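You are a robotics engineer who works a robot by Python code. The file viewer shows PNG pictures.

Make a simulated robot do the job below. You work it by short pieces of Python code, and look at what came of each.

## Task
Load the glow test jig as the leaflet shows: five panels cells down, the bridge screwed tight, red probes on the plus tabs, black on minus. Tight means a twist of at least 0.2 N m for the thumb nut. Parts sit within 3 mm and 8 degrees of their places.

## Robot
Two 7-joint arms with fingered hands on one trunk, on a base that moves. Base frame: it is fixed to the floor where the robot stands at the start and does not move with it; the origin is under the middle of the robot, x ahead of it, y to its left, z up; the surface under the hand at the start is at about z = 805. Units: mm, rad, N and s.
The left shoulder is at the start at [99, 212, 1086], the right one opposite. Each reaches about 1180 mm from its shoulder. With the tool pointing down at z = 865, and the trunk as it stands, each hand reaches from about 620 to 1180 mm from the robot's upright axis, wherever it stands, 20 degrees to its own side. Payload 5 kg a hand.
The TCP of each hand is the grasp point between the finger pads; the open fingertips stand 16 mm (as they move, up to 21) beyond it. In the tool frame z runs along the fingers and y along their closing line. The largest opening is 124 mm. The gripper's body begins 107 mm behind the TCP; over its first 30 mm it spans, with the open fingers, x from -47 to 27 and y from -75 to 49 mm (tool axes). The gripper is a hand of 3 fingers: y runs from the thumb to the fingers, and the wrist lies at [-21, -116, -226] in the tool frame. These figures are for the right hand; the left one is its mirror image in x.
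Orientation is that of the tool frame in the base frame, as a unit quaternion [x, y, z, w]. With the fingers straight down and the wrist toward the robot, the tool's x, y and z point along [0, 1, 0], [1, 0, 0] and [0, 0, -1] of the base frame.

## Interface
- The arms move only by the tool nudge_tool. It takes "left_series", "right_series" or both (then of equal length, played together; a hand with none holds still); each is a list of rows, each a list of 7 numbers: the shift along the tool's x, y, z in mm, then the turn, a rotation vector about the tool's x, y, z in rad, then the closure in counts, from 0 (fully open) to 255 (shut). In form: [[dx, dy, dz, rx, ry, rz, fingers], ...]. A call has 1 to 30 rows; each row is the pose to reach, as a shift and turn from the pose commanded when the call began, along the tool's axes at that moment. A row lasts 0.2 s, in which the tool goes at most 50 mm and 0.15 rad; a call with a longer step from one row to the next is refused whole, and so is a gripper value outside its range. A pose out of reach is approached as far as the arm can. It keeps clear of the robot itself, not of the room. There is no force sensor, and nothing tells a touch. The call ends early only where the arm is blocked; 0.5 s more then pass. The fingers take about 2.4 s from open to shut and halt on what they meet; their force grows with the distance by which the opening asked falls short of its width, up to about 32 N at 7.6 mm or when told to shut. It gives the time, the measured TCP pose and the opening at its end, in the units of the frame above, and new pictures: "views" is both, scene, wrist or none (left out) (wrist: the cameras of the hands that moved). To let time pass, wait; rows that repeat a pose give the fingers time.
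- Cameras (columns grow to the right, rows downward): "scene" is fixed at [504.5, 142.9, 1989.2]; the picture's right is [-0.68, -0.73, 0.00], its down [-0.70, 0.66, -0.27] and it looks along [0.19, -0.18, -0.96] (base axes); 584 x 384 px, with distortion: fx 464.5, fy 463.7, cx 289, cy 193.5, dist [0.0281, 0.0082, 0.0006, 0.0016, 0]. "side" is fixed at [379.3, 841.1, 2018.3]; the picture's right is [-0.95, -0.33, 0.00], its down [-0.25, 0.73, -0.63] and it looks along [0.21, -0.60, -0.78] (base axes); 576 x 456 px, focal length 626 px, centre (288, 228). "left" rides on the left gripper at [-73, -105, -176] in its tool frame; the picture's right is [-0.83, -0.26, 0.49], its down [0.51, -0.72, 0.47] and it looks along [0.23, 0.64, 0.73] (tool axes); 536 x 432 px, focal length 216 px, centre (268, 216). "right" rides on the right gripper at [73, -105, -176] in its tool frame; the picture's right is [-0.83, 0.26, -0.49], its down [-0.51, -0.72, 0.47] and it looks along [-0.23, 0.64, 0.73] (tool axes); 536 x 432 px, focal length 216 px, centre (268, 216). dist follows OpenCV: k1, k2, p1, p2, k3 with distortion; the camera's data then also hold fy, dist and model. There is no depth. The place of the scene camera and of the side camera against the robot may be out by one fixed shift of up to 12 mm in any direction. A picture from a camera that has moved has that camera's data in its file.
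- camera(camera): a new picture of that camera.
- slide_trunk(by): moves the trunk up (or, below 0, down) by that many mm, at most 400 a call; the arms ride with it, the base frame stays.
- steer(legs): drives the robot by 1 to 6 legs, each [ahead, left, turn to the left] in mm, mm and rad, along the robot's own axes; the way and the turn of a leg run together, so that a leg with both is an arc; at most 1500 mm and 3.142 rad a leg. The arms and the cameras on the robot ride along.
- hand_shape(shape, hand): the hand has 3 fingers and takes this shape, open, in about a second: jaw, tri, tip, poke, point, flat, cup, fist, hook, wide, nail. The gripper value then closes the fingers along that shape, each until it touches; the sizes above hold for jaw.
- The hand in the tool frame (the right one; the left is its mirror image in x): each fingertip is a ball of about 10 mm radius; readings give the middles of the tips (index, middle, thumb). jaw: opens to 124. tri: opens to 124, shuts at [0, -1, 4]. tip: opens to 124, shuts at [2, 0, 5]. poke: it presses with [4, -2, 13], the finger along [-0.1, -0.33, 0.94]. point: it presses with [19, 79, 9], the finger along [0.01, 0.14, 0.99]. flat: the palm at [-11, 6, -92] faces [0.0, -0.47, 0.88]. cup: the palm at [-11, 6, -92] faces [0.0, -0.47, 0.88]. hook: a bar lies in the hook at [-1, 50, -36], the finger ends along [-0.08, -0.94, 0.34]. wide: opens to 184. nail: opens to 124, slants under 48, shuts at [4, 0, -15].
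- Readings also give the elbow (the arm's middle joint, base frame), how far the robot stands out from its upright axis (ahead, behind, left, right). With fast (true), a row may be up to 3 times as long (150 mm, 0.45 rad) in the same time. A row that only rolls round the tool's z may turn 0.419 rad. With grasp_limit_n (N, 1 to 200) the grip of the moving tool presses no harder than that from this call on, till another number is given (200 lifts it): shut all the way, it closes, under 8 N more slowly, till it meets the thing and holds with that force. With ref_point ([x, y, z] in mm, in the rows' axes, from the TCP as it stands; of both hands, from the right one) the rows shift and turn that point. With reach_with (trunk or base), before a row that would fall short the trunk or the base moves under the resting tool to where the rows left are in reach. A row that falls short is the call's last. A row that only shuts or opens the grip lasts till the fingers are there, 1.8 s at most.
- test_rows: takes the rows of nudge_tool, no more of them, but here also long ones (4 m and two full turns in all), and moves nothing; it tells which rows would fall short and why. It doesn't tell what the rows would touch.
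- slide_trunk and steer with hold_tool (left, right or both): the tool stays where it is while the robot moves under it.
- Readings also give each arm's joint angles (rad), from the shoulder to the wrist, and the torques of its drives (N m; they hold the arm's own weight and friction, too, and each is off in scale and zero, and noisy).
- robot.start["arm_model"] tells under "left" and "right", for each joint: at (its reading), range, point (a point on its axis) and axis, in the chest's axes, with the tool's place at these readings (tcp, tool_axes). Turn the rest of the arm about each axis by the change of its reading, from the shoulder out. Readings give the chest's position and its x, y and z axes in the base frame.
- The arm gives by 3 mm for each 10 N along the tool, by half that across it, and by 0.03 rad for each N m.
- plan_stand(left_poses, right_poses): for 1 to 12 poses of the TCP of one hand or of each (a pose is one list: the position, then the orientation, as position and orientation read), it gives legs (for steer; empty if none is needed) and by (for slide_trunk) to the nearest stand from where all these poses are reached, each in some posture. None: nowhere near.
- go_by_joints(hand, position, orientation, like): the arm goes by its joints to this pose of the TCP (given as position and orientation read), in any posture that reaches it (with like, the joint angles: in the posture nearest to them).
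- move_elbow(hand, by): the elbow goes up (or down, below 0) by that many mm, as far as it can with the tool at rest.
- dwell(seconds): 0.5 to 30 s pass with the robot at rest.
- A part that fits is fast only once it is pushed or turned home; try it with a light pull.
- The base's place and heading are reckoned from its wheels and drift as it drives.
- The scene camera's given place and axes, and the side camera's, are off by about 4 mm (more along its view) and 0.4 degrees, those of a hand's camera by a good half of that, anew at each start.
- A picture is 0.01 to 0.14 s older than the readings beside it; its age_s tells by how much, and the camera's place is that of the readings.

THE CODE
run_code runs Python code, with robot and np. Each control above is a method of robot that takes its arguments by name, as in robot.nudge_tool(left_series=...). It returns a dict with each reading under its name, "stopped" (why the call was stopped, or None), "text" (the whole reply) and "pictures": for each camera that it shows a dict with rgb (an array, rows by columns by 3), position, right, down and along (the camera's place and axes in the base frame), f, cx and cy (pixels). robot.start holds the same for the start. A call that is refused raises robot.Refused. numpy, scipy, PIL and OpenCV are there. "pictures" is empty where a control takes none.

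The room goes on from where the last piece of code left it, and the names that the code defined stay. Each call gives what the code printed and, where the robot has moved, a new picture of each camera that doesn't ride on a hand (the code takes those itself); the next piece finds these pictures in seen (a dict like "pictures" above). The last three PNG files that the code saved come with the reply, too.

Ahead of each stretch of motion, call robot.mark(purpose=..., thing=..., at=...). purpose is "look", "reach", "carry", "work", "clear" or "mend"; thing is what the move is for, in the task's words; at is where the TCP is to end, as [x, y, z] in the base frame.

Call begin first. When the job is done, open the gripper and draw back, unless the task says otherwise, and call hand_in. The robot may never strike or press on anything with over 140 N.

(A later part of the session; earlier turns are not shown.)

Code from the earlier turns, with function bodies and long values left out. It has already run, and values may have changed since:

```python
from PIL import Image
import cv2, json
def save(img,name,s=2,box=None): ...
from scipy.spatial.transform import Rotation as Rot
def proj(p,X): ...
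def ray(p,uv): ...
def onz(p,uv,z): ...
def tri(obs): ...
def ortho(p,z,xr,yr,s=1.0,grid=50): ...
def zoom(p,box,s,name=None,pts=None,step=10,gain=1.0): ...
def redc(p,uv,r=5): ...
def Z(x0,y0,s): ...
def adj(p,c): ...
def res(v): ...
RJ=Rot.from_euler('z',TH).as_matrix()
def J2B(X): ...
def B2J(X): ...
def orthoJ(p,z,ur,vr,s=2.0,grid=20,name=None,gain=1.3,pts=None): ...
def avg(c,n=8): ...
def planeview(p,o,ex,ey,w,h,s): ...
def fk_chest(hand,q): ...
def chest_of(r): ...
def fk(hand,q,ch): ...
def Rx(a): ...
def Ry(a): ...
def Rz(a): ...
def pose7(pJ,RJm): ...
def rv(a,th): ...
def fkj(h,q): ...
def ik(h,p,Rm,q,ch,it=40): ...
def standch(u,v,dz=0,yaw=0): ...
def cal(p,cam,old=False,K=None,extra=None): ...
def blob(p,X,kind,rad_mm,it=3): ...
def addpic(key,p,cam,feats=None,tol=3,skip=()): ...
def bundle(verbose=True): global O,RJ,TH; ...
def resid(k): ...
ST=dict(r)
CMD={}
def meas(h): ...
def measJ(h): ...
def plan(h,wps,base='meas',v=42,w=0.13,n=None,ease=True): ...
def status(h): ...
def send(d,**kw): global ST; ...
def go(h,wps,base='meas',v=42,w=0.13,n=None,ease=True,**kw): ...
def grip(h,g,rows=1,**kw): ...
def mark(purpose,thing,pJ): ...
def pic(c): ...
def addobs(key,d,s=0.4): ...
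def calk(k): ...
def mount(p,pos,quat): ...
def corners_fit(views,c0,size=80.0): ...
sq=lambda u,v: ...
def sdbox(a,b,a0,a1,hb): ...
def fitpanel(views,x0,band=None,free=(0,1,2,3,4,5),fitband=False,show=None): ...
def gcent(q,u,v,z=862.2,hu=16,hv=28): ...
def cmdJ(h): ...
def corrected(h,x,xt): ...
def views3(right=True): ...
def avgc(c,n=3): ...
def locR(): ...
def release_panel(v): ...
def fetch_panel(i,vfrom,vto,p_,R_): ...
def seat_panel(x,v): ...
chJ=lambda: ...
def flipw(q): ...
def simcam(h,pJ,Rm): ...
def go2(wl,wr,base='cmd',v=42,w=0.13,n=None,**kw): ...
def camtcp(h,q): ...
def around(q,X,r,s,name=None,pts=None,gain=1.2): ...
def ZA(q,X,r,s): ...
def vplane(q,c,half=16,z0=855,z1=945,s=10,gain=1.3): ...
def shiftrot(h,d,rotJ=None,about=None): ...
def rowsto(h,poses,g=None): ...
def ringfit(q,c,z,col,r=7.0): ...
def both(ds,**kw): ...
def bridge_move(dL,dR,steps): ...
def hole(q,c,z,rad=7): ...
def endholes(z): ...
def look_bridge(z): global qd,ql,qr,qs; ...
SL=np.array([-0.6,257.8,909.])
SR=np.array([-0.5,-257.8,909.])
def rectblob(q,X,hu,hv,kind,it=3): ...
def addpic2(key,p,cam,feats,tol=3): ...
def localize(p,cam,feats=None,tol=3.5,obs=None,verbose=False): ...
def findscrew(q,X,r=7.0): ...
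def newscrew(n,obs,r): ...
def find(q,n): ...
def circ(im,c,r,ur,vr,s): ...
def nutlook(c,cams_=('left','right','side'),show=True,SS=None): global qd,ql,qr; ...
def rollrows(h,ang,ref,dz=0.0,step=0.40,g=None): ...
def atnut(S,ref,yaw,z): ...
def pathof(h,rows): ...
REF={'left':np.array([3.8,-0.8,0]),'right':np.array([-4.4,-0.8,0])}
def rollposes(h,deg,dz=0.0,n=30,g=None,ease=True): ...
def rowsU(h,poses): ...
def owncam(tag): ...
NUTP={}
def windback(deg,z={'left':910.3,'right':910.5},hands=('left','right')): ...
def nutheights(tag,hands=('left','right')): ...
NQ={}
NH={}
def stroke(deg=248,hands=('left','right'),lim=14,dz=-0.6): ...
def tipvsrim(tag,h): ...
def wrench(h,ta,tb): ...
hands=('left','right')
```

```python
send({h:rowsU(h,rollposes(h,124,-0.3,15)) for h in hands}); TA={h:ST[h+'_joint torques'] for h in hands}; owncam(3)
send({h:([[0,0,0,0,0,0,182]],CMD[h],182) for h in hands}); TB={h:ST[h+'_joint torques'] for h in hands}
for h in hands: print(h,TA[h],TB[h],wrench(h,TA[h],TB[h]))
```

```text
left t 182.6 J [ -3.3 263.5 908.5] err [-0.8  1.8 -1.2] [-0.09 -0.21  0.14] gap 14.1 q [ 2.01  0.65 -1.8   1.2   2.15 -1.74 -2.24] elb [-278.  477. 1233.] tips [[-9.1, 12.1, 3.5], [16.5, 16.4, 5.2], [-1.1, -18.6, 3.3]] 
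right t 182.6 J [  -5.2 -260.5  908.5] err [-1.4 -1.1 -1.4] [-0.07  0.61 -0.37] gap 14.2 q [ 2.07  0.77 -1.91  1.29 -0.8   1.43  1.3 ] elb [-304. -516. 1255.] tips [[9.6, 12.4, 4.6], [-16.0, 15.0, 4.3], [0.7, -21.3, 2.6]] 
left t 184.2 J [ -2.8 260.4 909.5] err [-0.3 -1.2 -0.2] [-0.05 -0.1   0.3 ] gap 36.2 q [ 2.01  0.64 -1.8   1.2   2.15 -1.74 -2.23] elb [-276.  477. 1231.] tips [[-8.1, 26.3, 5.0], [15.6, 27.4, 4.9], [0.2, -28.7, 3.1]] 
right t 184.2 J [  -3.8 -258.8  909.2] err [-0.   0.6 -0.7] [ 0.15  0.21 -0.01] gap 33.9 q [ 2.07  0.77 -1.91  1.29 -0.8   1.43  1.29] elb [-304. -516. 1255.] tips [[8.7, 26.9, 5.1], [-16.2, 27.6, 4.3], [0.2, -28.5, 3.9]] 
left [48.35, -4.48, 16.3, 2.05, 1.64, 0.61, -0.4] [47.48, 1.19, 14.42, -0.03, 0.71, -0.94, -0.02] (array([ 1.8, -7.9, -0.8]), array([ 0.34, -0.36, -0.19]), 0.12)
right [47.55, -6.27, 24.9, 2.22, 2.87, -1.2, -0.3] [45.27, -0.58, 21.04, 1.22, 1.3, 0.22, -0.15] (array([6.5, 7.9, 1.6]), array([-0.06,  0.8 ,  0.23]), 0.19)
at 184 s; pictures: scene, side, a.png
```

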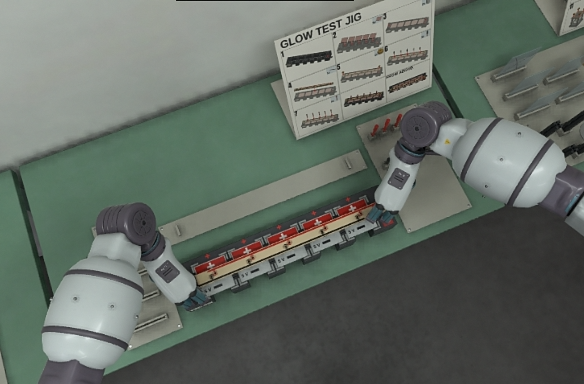

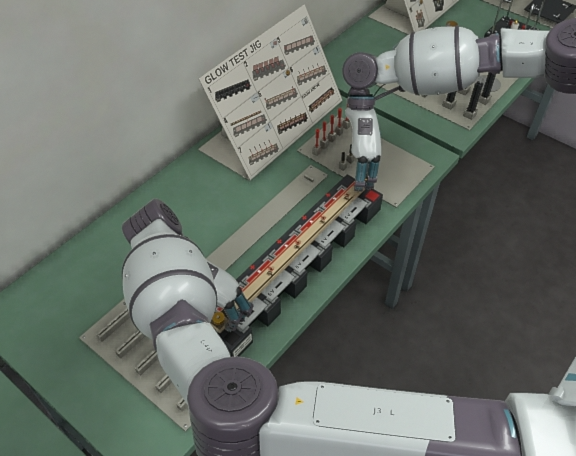

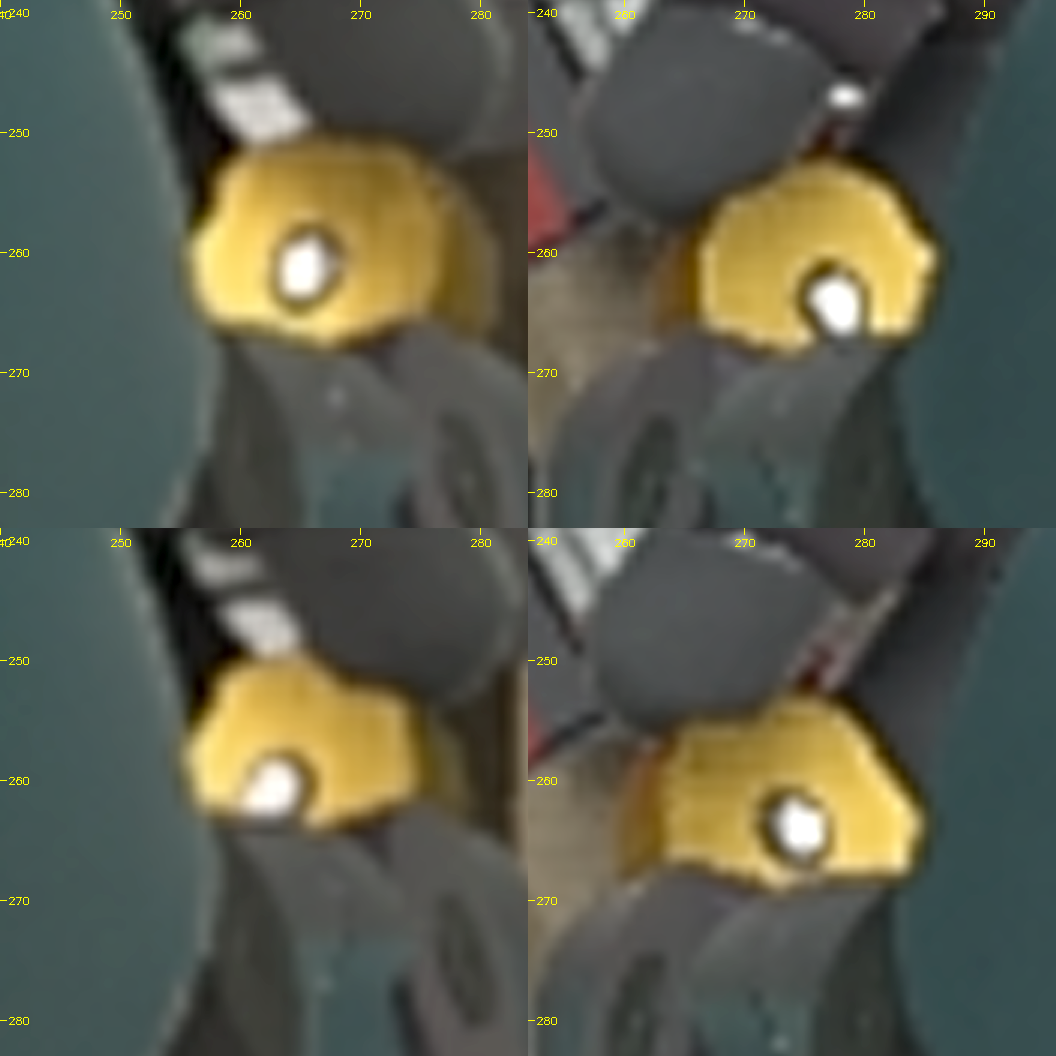

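```python
def windback(deg,z={'left':910.3,'right':910.8},hands=('left','right'),opened=False):
    d={}
    for h in hands:
        n=int(np.ceil(deg/17))+1
        ps_=rollposes(h,-deg,0,n,182); ps_=[(np.r_[a[:2],z[h]],b,c) for a,b,c in ps_]
        d[h]=rowsU(h,ps_)
    mark('work','thumb nuts',B2J(d[hands[-1]][1][0]))
    if not opened: send({h:([[0,0,0,0,0,0,182]],CMD[h],182) for h in hands})
    send(d,fast=True)
windback(248,opened=True); nutheights(3)
for t in (1,2,3): print(t,tipvsrim(t,'left'),tipvsrim(t,'right'))
Image.fromarray(np.vstack([NH[t][150:600] for t in (1,2,3)])).save('a.png')
```

```text
left t 189.0 J [  2.3 258.6 908.5] err [-1.3 -0.7 -1.8] [ 0.02 -0.11 -0.09] gap 36.2 q [ 2.07  0.66 -1.86  1.67  1.23 -1.85  2.57] elb [-282.  485. 1252.] tips [[-8.9, 26.7, 5.1], [15.6, 27.4, 4.9], [0.2, -28.7, 3.1]] 
right t 189.0 J [  -1.6 -253.9  909.2] err [-1.4 -0.9 -1.6] [ 0.1  -0.05  0.  ] gap 34.1 q [ 2.29  1.01 -2.16  1.92 -2.13  0.71 -2.18] elb [-395. -597. 1302.] tips [[8.7, 26.9, 5.1], [-16.2, 27.6, 4.3], [0.2, -28.5, 3.9]] 
1 (np.float64(909.77), np.float64(890.7), np.float64(19.07)) (np.float64(908.24), np.float64(889.4), np.float64(18.84))
2 (np.float64(910.34), np.float64(891.0), np.float64(19.34)) (np.float64(907.11), np.float64(888.2), np.float64(18.91))
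3 (np.float64(908.62), np.float64(889.2), np.float64(19.42)) (np.float64(906.98), np.float64(888.0), np.float64(18.98))
at 189 s; pictures: scene, side, a.png
```

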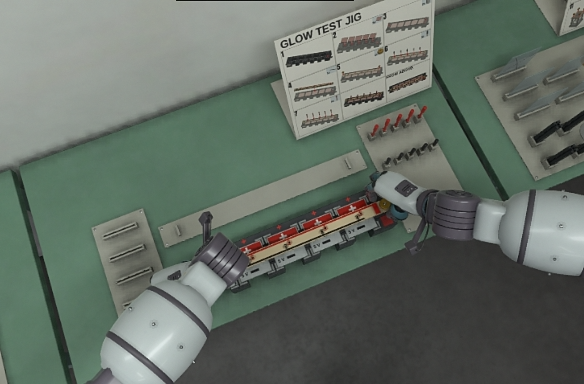

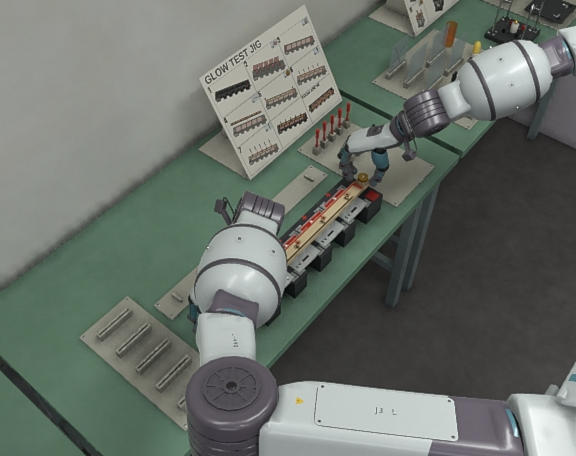

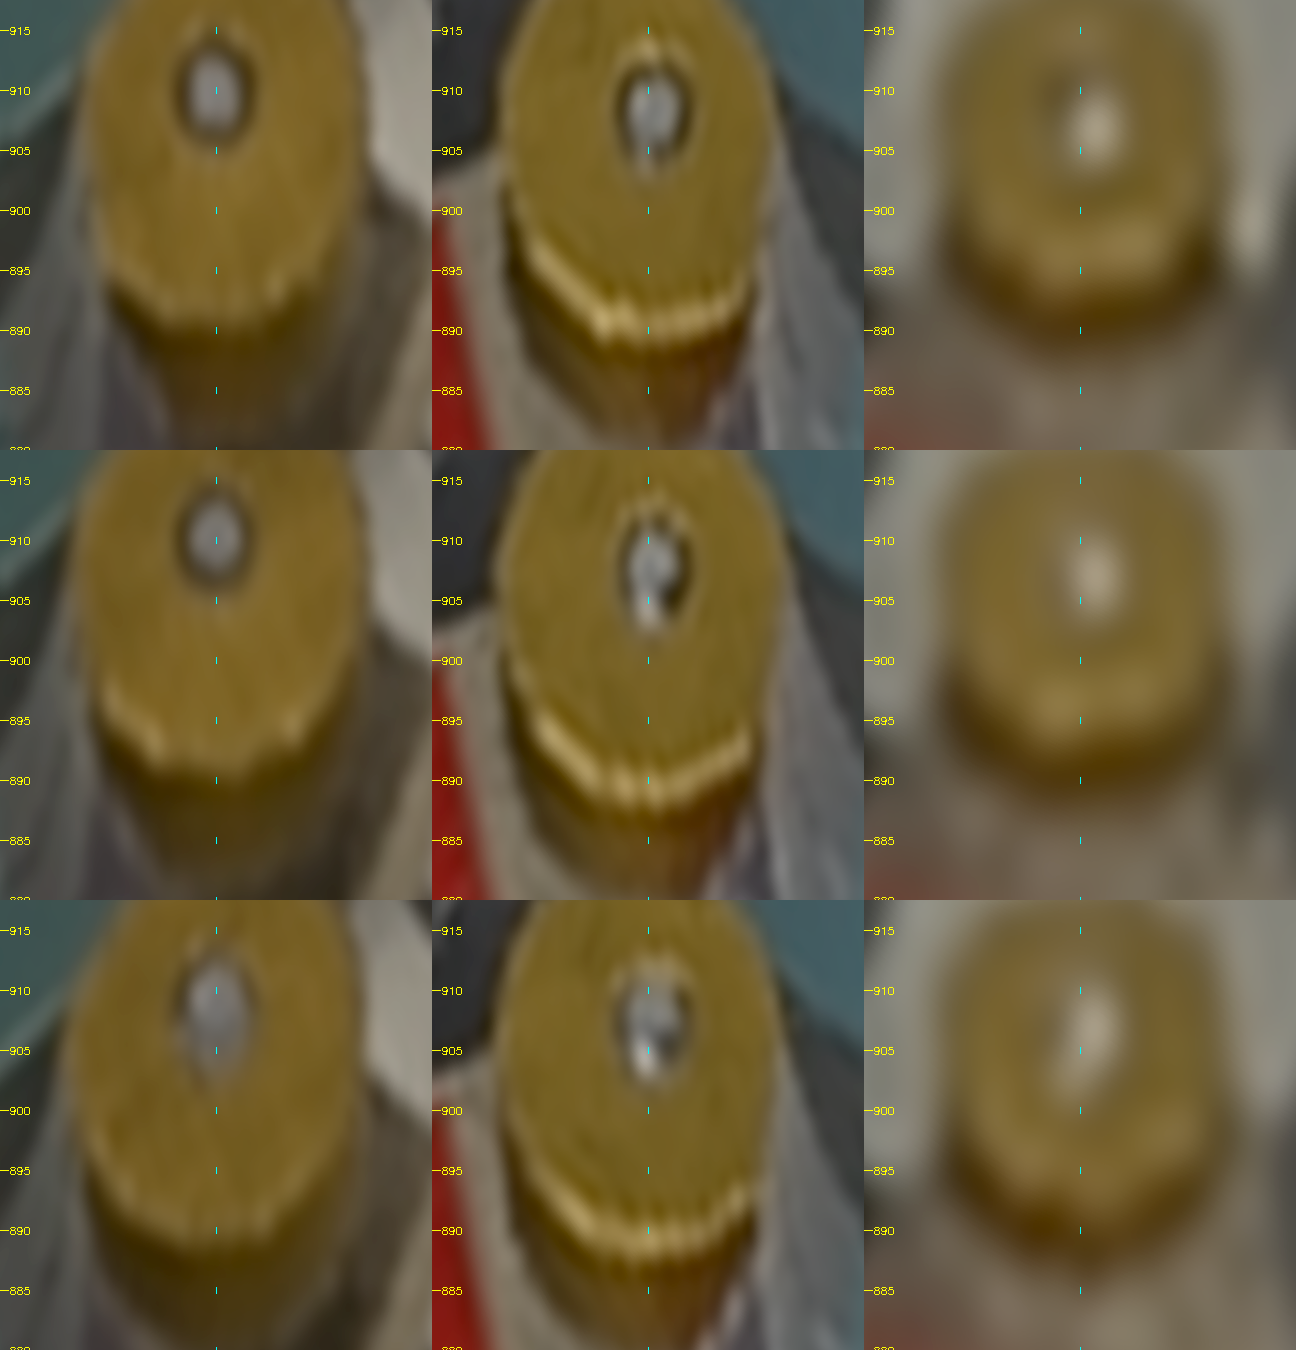

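```python
def torques(n=3):
    global ST
    T={h:[ST[h+'_joint torques']] for h in('left','right')}
    return {h:np.mean(T[h],0) for h in T}
def tighten(deg,hands,lim=26):
    mark('work','thumb nuts',cmdJ(hands[-1])[0])
    send({h:([[0,0,0,0,0,0,255]]*4,CMD[h],255) for h in hands},grasp_limit_n=lim); T0={h:ST[h+'_joint torques'] for h in hands}
    send({h:rowsU(h,rollposes(h,deg,-0.2,int(np.ceil(deg/7.5)))) for h in hands}); TA={h:ST[h+'_joint torques'] for h in hands}; owncam(len(NUTP))
    send({h:([[0,0,0,0,0,0,182]],CMD[h],182) for h in hands}); TB={h:ST[h+'_joint torques'] for h in hands}
    for h in hands: print(h,T0[h],TA[h],TB[h],wrench(h,TA[h],TB[h]))
tighten(100,hands)
```

```text
left t 191.3 J [  2.  258.4 908.8] err [-1.5 -0.9 -1.5] [ 0.02 -0.11 -0.09] gap 12.2 q [ 2.07  0.66 -1.86  1.67  1.23 -1.85  2.57] elb [-282.  485. 1252.] tips [[-11.5, 12.0, 4.4], [15.6, 14.1, 4.0], [-0.1, -20.4, 3.2]] 
right t 191.3 J [  -1.4 -252.6  908.4] err [-1.2  0.4 -2.4] [0.15 0.05 0.  ] gap 13.2 q [ 2.29  1.   -2.16  1.93 -2.13  0.71 -2.17] elb [-395. -596. 1303.] tips [[10.0, 10.3, 2.7], [-15.4, 16.2, 3.4], [3.0, -17.0, 2.7]] 
left t 194.5 J [ -2.1 255.  907.8] err [-1.9  0.5 -2.3] [ 0.03 -0.32  0.35] gap 11.4 q [ 2.2   1.   -2.05  1.94  0.93 -0.81  1.07] elb [-398.  601. 1288.] tips [[-11.5, 12.0, 4.4], [15.6, 14.1, 4.0], [-1.0, -19.6, 2.9]] 
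right t 194.5 J [   7.7 -256.6  907.9] err [ 3.1  1.2 -2.7] [-0.06 -0.25  0.02] gap 12.6 q [ 2.11  0.67 -1.93  1.7  -1.93  1.78 -0.62] elb [-279. -483. 1270.] tips [[8.0, 8.9, 2.7], [-15.2, 18.1, 5.1], [-0.3, -16.4, 3.1]] 
left t 196.8 J [ -0.5 253.6 910.7] err [-0.3 -0.9  0.6] [ 0.03 -0.32  0.45] gap 37.1 q [ 2.2   1.   -2.05  1.94  0.94 -0.82  1.07] elb [-395.  601. 1285.] tips [[-9.4, 27.3, 5.0], [16.2, 27.0, 5.3], [0.2, -28.6, 3.3]] 
right t 196.8 J [   4.7 -259.   909.6] err [ 0.  -1.2 -1. ] [-0.16  0.2   0.02] gap 35.8 q [ 2.11  0.68 -1.93  1.7  -1.92  1.78 -0.63] elb [-277. -481. 1270.] tips [[8.4, 26.2, 5.0], [-15.0, 27.3, 4.0], [-0.1, -28.9, 3.4]] 
left [43.51, 0.43, 15.72, 0.69, -0.65, -1.22, -0.13] [35.22, -4.2, 17.35, 2.02, -0.56, 1.53, 0.03] [36.14, -2.66, 17.32, 1.5, -0.81, 0.73, -0.09] (array([ 2. , -2.1, -2.1]), array([-0.34,  0.16, -0.24]), 0.13)
right [37.17, -6.06, 23.98, -1.71, -1.61, -0.98, -0.14] [40.24, 1.0, 19.49, 5.45, 1.16, 1.93, -0.47] [42.49, -1.95, 21.49, 2.33, -0.84, 0.74, 0.08] (array([-13. ,  -4.5,   2. ]), array([ 1.23, -0.72,  0.69]), 0.19)
at 197 s; pictures: scene, side, a.png
```

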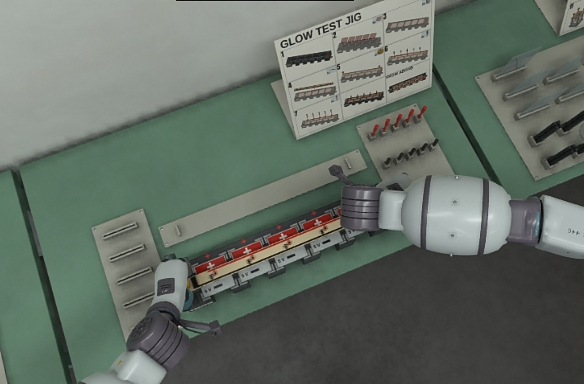

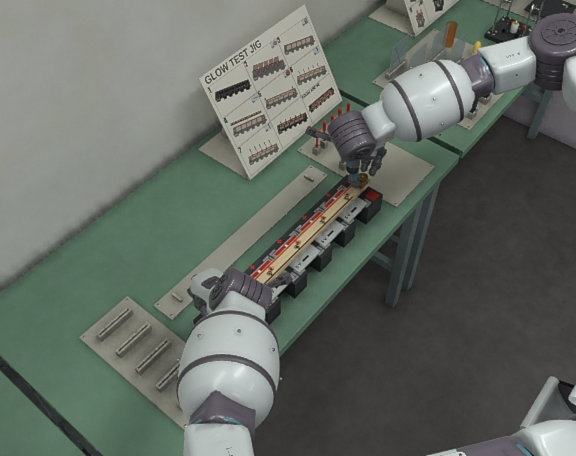

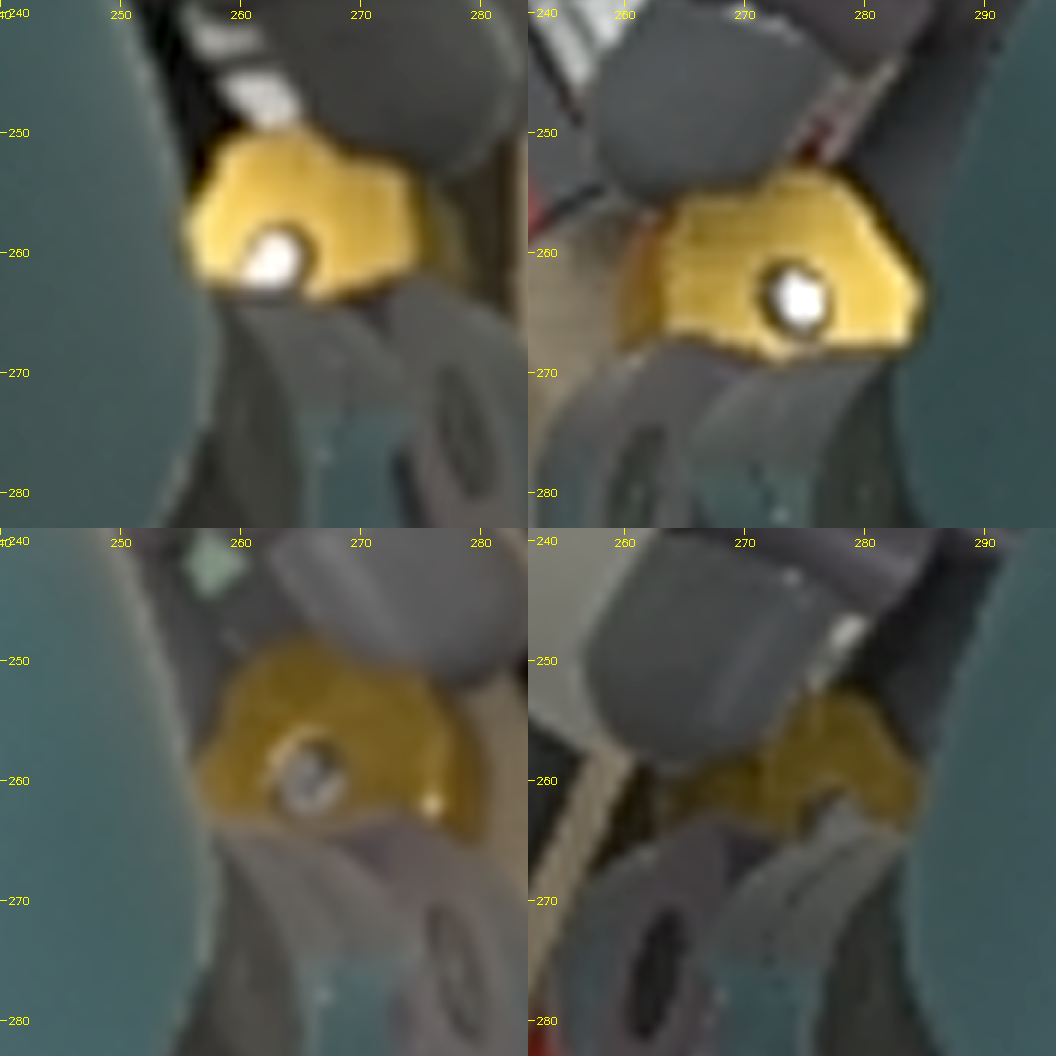

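```python
d={}
for h,dx in(('left',0.9),('right',-2.0)):
    p,Rm=cmdJ(h); d[h]=rowsto(h,[(p+Rm@[dx,0,0],Rm,190)]+[(p+Rm@[dx,0,0],Rm,255)]*4); REF[h]=REF[h]-[dx,0,0]
mark('work','thumb nuts',cmdJ('right')[0])
send(d,grasp_limit_n=20)
def yawerr(h):
    q=cal(pic(h),h); tp,tR=camtcp(h,q); return round(float(np.degrees(Rot.from_matrix(tR@cmdJ(h)[1].T).as_rotvec()[2])),2)
print([yawerr(h) for h in hands])
send({h:rowsU(h,rollposes(h,148,-0.3,19)) for h in hands}); TA={h:ST[h+'_joint torques'] for h in hands}; owncam(len(NUTP))
print([yawerr(h) for h in hands])
send({h:([[0,0,0,0,0,0,182]],CMD[h],182) for h in hands}); TB={h:ST[h+'_joint torques'] for h in hands}
print([yawerr(h) for h in hands])
for h in hands: print(h,TA[h],TB[h],wrench(h,TA[h],TB[h]))
```

```text
left t 199.1 J [ -2.1 254.7 910.3] err [-2.1 -0.7  0.2] [ 0.03 -0.32  0.45] gap 15.9 q [ 2.2   1.   -2.05  1.94  0.94 -0.81  1.07] elb [-396.  601. 1285.] tips [[-7.7, 14.4, 5.3], [15.9, 16.4, 3.4], [-0.3, -19.8, 2.8]] 
right t 199.1 J [   3.  -257.4  909.6] err [ 0.3  0.6 -1. ] [-0.14  0.09  0.02] gap 17.7 q [ 2.11  0.68 -1.93  1.7  -1.92  1.79 -0.62] elb [-281. -482. 1270.] tips [[8.2, 16.2, 4.1], [-16.4, 14.9, 4.1], [-0.1, -19.6, 2.2]] 
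[0.56, -0.02]
left t 203.6 J [ -2.3 260.4 909.8] err [-0.1 -0.4  0. ] [-0.2  -0.16  0.14] gap 14.7 q [ 2.02  0.65 -1.8   1.2   2.16 -1.74 -2.24] elb [-277.  474. 1237.] tips [[-8.5, 14.4, 5.1], [15.8, 15.2, 3.9], [-0.3, -19.8, 2.8]] 
right t 203.6 J [  -1.8 -260.2  910. ] err [ 0.4 -2.  -0.3] [-0.21  0.15 -0.25] gap 16.2 q [ 2.06  0.77 -1.87  1.29 -0.83  1.44  1.31] elb [-304. -521. 1246.] tips [[9.3, 14.9, 4.2], [-16.4, 14.9, 4.1], [-0.1, -19.6, 2.2]] 
[0.08, -0.26]
left t 204.9 J [ -4.  260.1 911.4] err [-1.9 -0.7  1.6] [ 0.06 -0.15 -0.02] gap 35.9 q [ 2.02  0.65 -1.8   1.2   2.16 -1.74 -2.23] elb [-277.  474. 1237.] tips [[-9.5, 26.6, 4.2], [16.0, 28.3, 5.0], [0.2, -28.4, 3.5]] 
right t 204.9 J [  -1.4 -257.8  908.9] err [ 0.8  0.5 -1.4] [-0.16  0.05 -0.01] gap 36.3 q [ 2.05  0.77 -1.87  1.29 -0.83  1.44  1.31] elb [-305. -513. 1248.] tips [[8.6, 27.5, 5.0], [-16.9, 27.1, 5.2], [0.0, -28.5, 2.6]] 
[0.09, -0.0]
left [46.78, -1.89, 15.3, 2.59, 1.88, -1.06, -0.09] [47.09, 1.18, 14.32, -0.22, 0.58, -0.89, -0.02] (array([-5.1, -4.8,  1.5]), array([ 0.15, -0.48, -0.08]), 0.12)
right [43.61, -5.65, 23.38, 4.17, 2.82, -0.8, -0.12] [44.84, -0.62, 20.78, 1.51, 1.24, 0.25, -0.06] (array([-0. ,  8. , -0.2]), array([-0.05, -0.17, -0.13]), 0.19)
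at 205 s; pictures: scene, side, a.png
```

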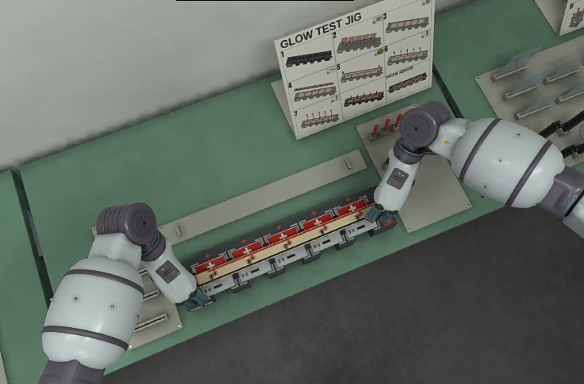

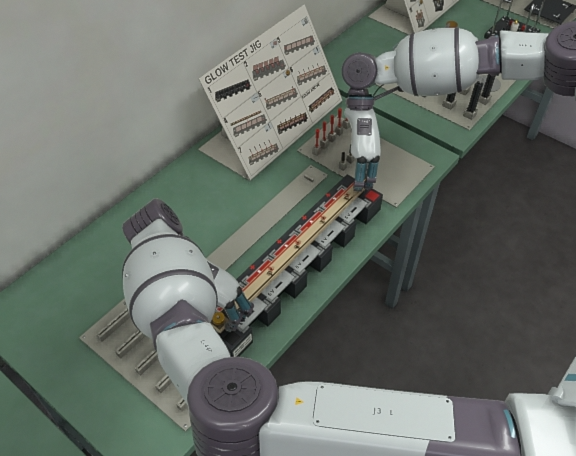

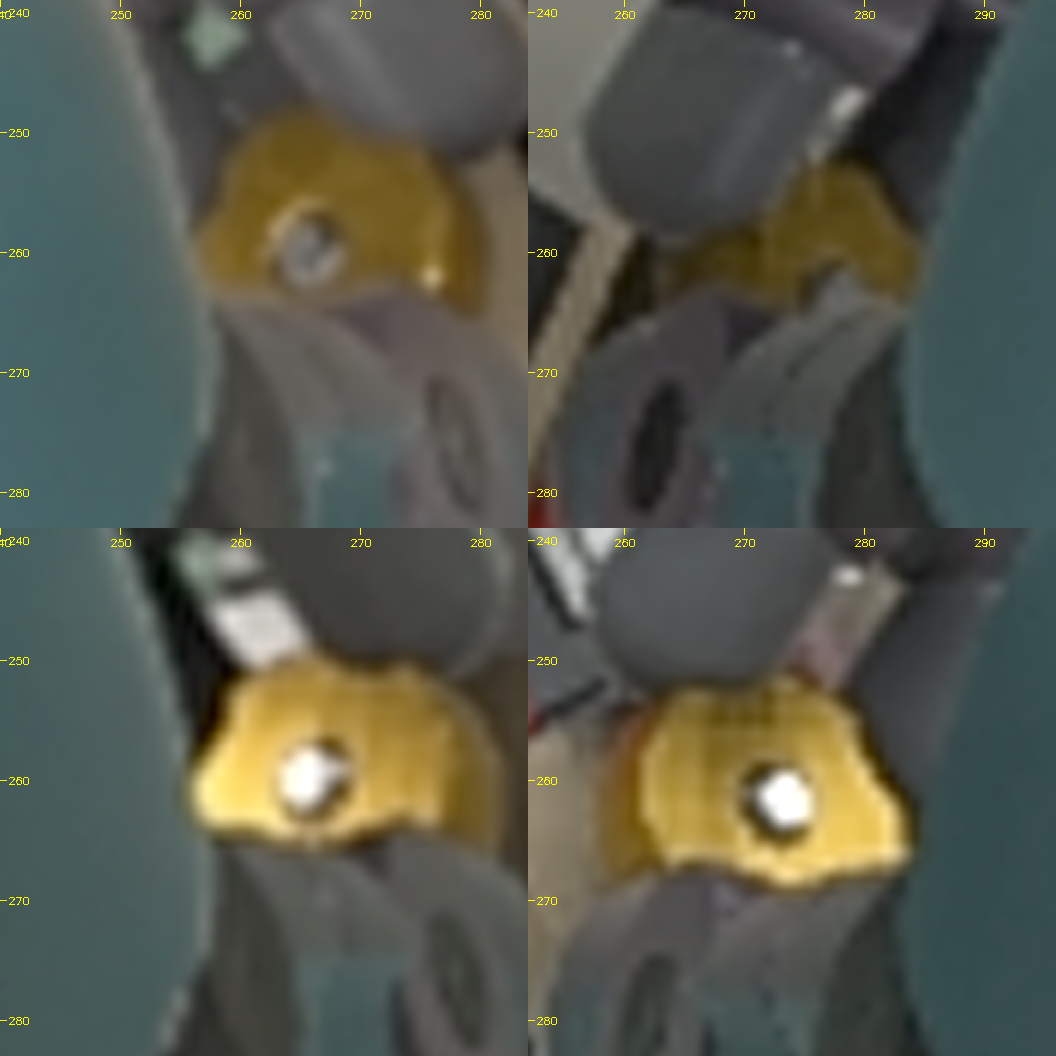

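```python
print(list(NUTP))
keys=[1,2,3,5]
def prot(im,side):
    a=im[:,:528] if side=='left' else im[:,528:]; a=a.astype(float)
    m=np.zeros(a.shape[:2],bool); m[200:360,200:380]=True
    w=np.clip(a[...,2]-200,0,None)*m; Y,X=np.mgrid[:528,:528]; c=np.array([(w*X).sum(),(w*Y).sum()])/w.sum()
    dirs=[]
    for ang in (-10,0,10):
        t=np.radians(ang); d=np.array([np.cos(t)*(1 if side=='left' else -1),np.sin(t)]); s=np.arange(80,190)
        pr_=cv2.remap(a[...,0].astype(np.float32),(c[0]+s*d[0]).astype(np.float32)[None],(c[1]+s*d[1]).astype(np.float32)[None],cv2.INTER_LINEAR)[0]
        g=np.gradient(cv2.GaussianBlur(pr_[None],(0,0),4)[0]); dirs.append(s[np.argmin(g)]/12)
    return np.round(c/12,2),np.round(dirs,2)
for k in keys: print(k,prot(NUTP[k],'left'),prot(NUTP[k],'right'))
Image.fromarray(np.vstack([np.hstack([NUTP[k][110:380,130:500] for k in keys]),np.hstack([NUTP[k][130:400,590:960] for k in keys])])).save('a.png')
qd=avgc('side',8); Image.fromarray(np.hstack([vplane(qd,SL,20,870,935,12)[0]])).save('b.png')
```

```text
[0, 1, 2, 3, 4, 5]
1 (array([23.55, 21.81]), array([11.33, 11.17, 10.75])) (array([21.55, 25.07]), array([11.25, 11.  , 10.33]))
2 (array([25.17, 22.43]), array([11.75, 11.42, 10.92])) (array([25.81, 25.39]), array([11.58, 11.42, 10.75]))
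3 (array([22.7 , 21.84]), array([12.  , 11.5 ,  8.42])) (array([22.83, 24.99]), array([11.08, 11.33, 11.5 ]))
5 (array([25.37, 20.74]), array([12.42, 11.58, 11.58])) (array([21.52, 22.58]), array([12.25, 12.08, 11.75]))
at 205 s; pictures: a.png, b.png
```

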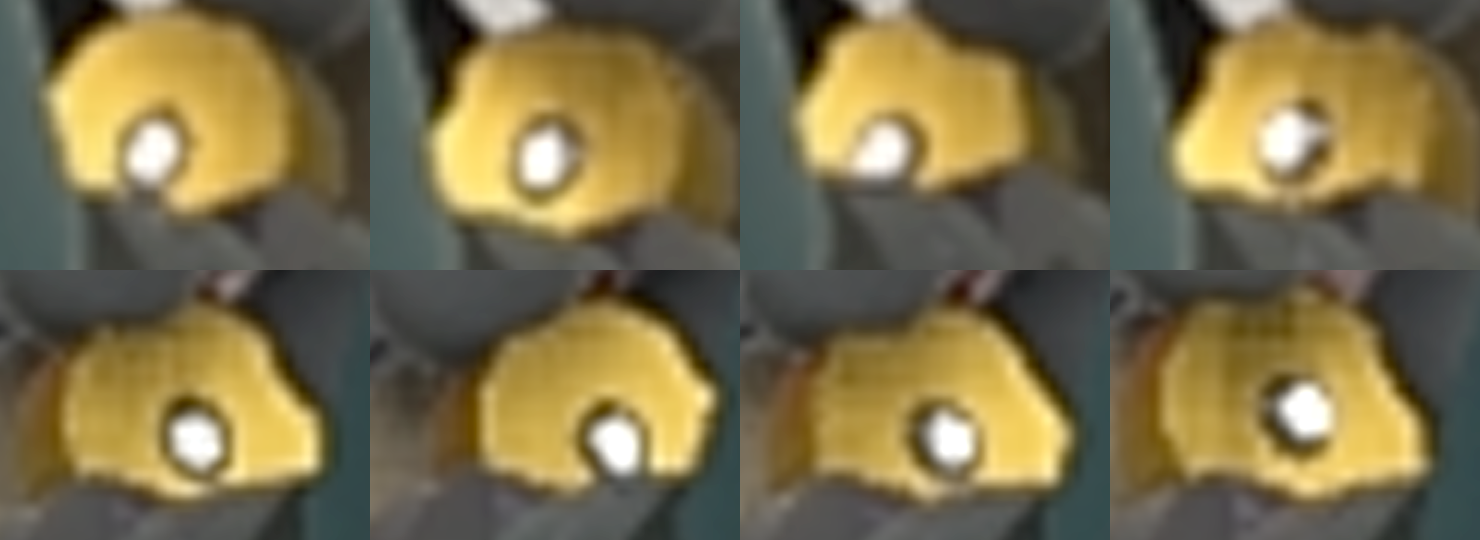

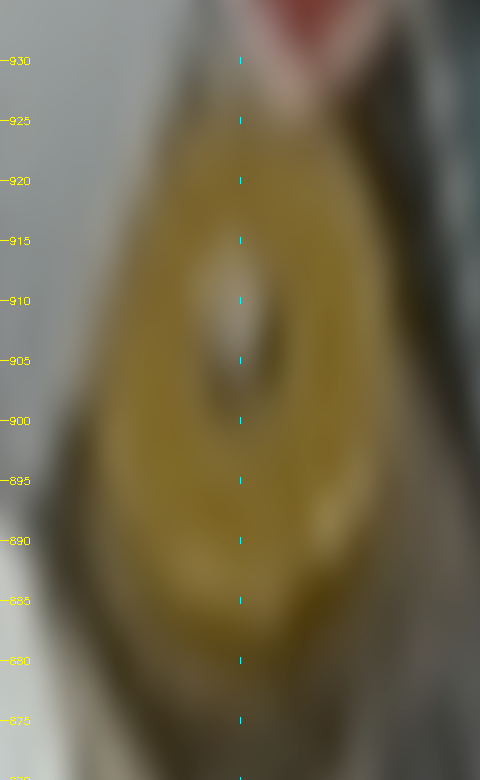

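```python
def cycle(deg,hands=('left','right'),lim=20,z={'left':909.6,'right':910.0}):
    windback(deg,z,hands,opened=True)
    send({h:([[0,0,0,0,0,0,255]]*4,CMD[h],255) for h in hands},grasp_limit_n=lim)
    send({h:rowsU(h,rollposes(h,deg,-0.3,int(np.ceil(deg/8)))) for h in hands}); TA={h:ST[h+'_joint torques'] for h in hands}; owncam(len(NUTP))
    print('yaw lag gripped',[yawerr(h) for h in hands])
    send({h:([[0,0,0,0,0,0,182]],CMD[h],182) for h in hands}); TB={h:ST[h+'_joint torques'] for h in hands}
    print('yaw lag open',[yawerr(h) for h in hands])
    for h in hands: print(h,TA[h],TB[h],wrench(h,TA[h],TB[h]))
    k=len(NUTP)-1; print(prot(NUTP[k],'left'),prot(NUTP[k],'right'))
cycle(170)
```

```text
left t 207.8 J [  1.1 253.9 913.8] err [ 0.  -1.9  4.2] [ 0.03 -0.41  0.33] gap 36.9 q [ 2.03  0.97 -1.83  1.96  0.81 -1.16  1.43] elb [-383.  591. 1245.] tips [[-8.4, 27.1, 5.0], [16.4, 28.3, 4.7], [0.2, -28.4, 3.5]] 
right t 207.8 J [   3.2 -258.3  911.3] err [ 0.5 -1.2  1.3] [ 0.16  0.2  -0.15] gap 36.3 q [ 2.28  0.69 -2.17  1.83 -2.    1.51 -0.84] elb [-295. -493. 1330.] tips [[7.9, 27.3, 4.2], [-16.9, 27.1, 5.2], [0.0, -28.5, 2.6]] 
left t 210.2 J [ -0.2 254.5 908.7] err [-1.3 -1.3 -0.9] [ 0.25 -0.27  0.01] gap 16.5 q [ 2.03  0.97 -1.83  1.96  0.8  -1.16  1.42] elb [-381.  592. 1245.] tips [[-8.4, 15.1, 4.2], [16.5, 14.4, 4.6], [-1.1, -21.1, 2.9]] 
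right t 210.2 J [   3.2 -256.5  908.9] err [ 0.5  0.6 -1.1] [ 0.21  0.09 -0.04] gap 14.2 q [ 2.28  0.69 -2.17  1.83 -2.    1.5  -0.84] elb [-296. -490. 1331.] tips [[8.1, 16.0, 5.0], [-15.6, 16.2, 5.2], [-0.2, -20.4, 4.3]] 
left t 215.0 J [ -3.5 260.5 909. ] err [-1.3 -0.3 -0.3] [-0.5  -0.28  0.3 ] gap 16.1 q [ 1.96  0.65 -1.7   1.2   2.1  -1.77 -2.22] elb [-277.  477. 1216.] tips [[-8.9, 12.6, 4.4], [16.5, 14.4, 4.6], [0.3, -20.1, 2.5]] 
right t 215.0 J [  -3.1 -261.3  908.4] err [-0.9 -3.  -1.3] [-0.27  0.25 -0.25] gap 13.0 q [ 2.06  0.77 -1.88  1.29 -0.83  1.44  1.31] elb [-307. -517. 1250.] tips [[8.9, 13.9, 5.6], [-15.3, 15.3, 3.7], [-0.2, -20.4, 4.3]] 
yaw lag gripped [0.3, -0.32]
left t 216.6 J [ -3.5 260.2 909.3] err [-1.3 -0.6 -0. ] [-0.05 -0.1   0.38] gap 38.1 q [ 1.96  0.65 -1.71  1.2   2.1  -1.77 -2.21] elb [-278.  477. 1220.] tips [[-9.5, 27.5, 4.2], [16.0, 27.2, 5.2], [-0.5, -28.6, 2.8]] 
right t 216.6 J [  -2.2 -258.1  908.4] err [ 0.   0.1 -1.3] [-0.1  -0.05 -0.01] gap 36.6 q [ 2.05  0.77 -1.87  1.29 -0.83  1.43  1.3 ] elb [-306. -515. 1248.] tips [[7.5, 27.7, 5.0], [-16.0, 27.5, 5.6], [0.4, -28.6, 3.0]] 
yaw lag open [0.39, -0.09]
left [49.04, -0.44, 15.36, 2.53, 1.53, -1.05, -0.08] [47.15, 2.19, 14.56, 0.96, 0.64, -0.86, -0.07] (array([-1.2, -3.6,  2.4]), array([ 0.27,  0.13, -0.17]), 0.12)
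right [43.59, -6.65, 24.27, 3.97, 2.93, -1.07, -0.29] [45.33, -0.75, 21.45, 1.78, 1.24, 0.23, -0.02] (array([ 3.8,  8.6, -1.6]), array([0.2 , 0.58, 0.23]), 0.19)
(array([25.02, 21.13]), array([12.25, 11.83, 11.83])) (array([22.97, 23.1 ]), array([12.58, 11.67, 11.67]))
at 217 s; pictures: scene, side, a.png
```

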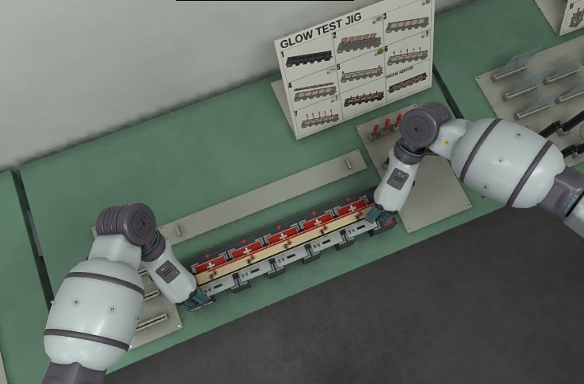

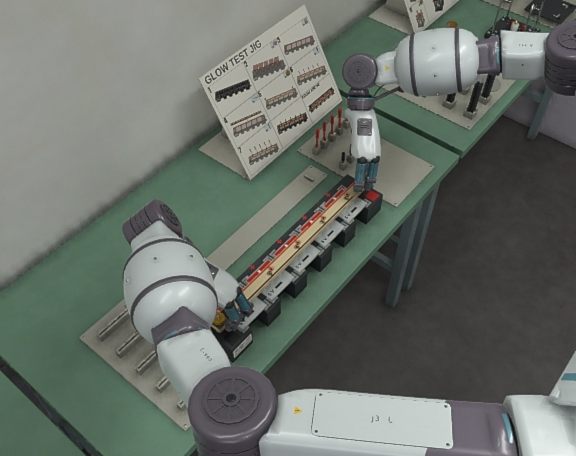

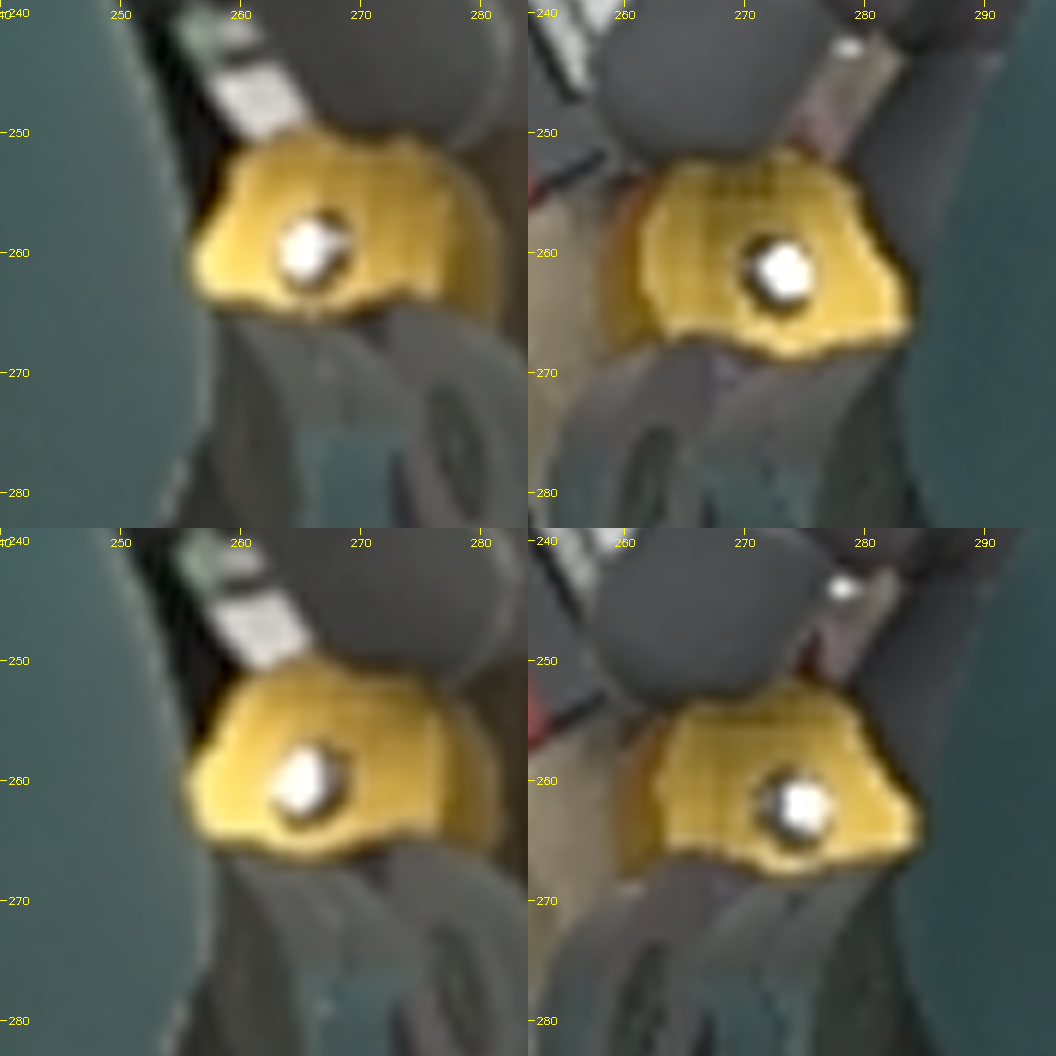

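```python
qd4=qd; qd5=avgc('side',8); qs5=avgc('scene',8)
a=vplane(qd4,SL,20,870,935,12)[0]; b=vplane(qd5,SL,20,870,935,12)[0]
Image.fromarray(np.hstack([a,b,np.clip(128+3*(b.astype(int)-a),0,255).astype(np.uint8)])).save('a.png')
ql=localize(avgc('left',6),'left',None,verbose=True); qr=localize(avgc('right',6),'right',None,verbose=True)
Image.fromarray(np.hstack([vplane(ql,SL,22,865,935,12)[0],vplane(qr,SR,22,865,935,12)[0]])).save('b.png')
Image.fromarray(np.hstack([ql['rgb'],qr['rgb']])).resize((1608,648)).save('c.png')
```

```text
loc [ 1.3 -0.6  0.4  1.6  2.1 -1.8] {'plus1': [-0.0, 0.1], 'plus2': [-0.0, 0.0], 'plus3': [0.0, -0.1]}
loc [-0.8 -0.  -0.1  0.1 -2.1  0.3] {'redsq': [0.0, 0.0]}
at 217 s; pictures: a.png, b.png, c.png
```

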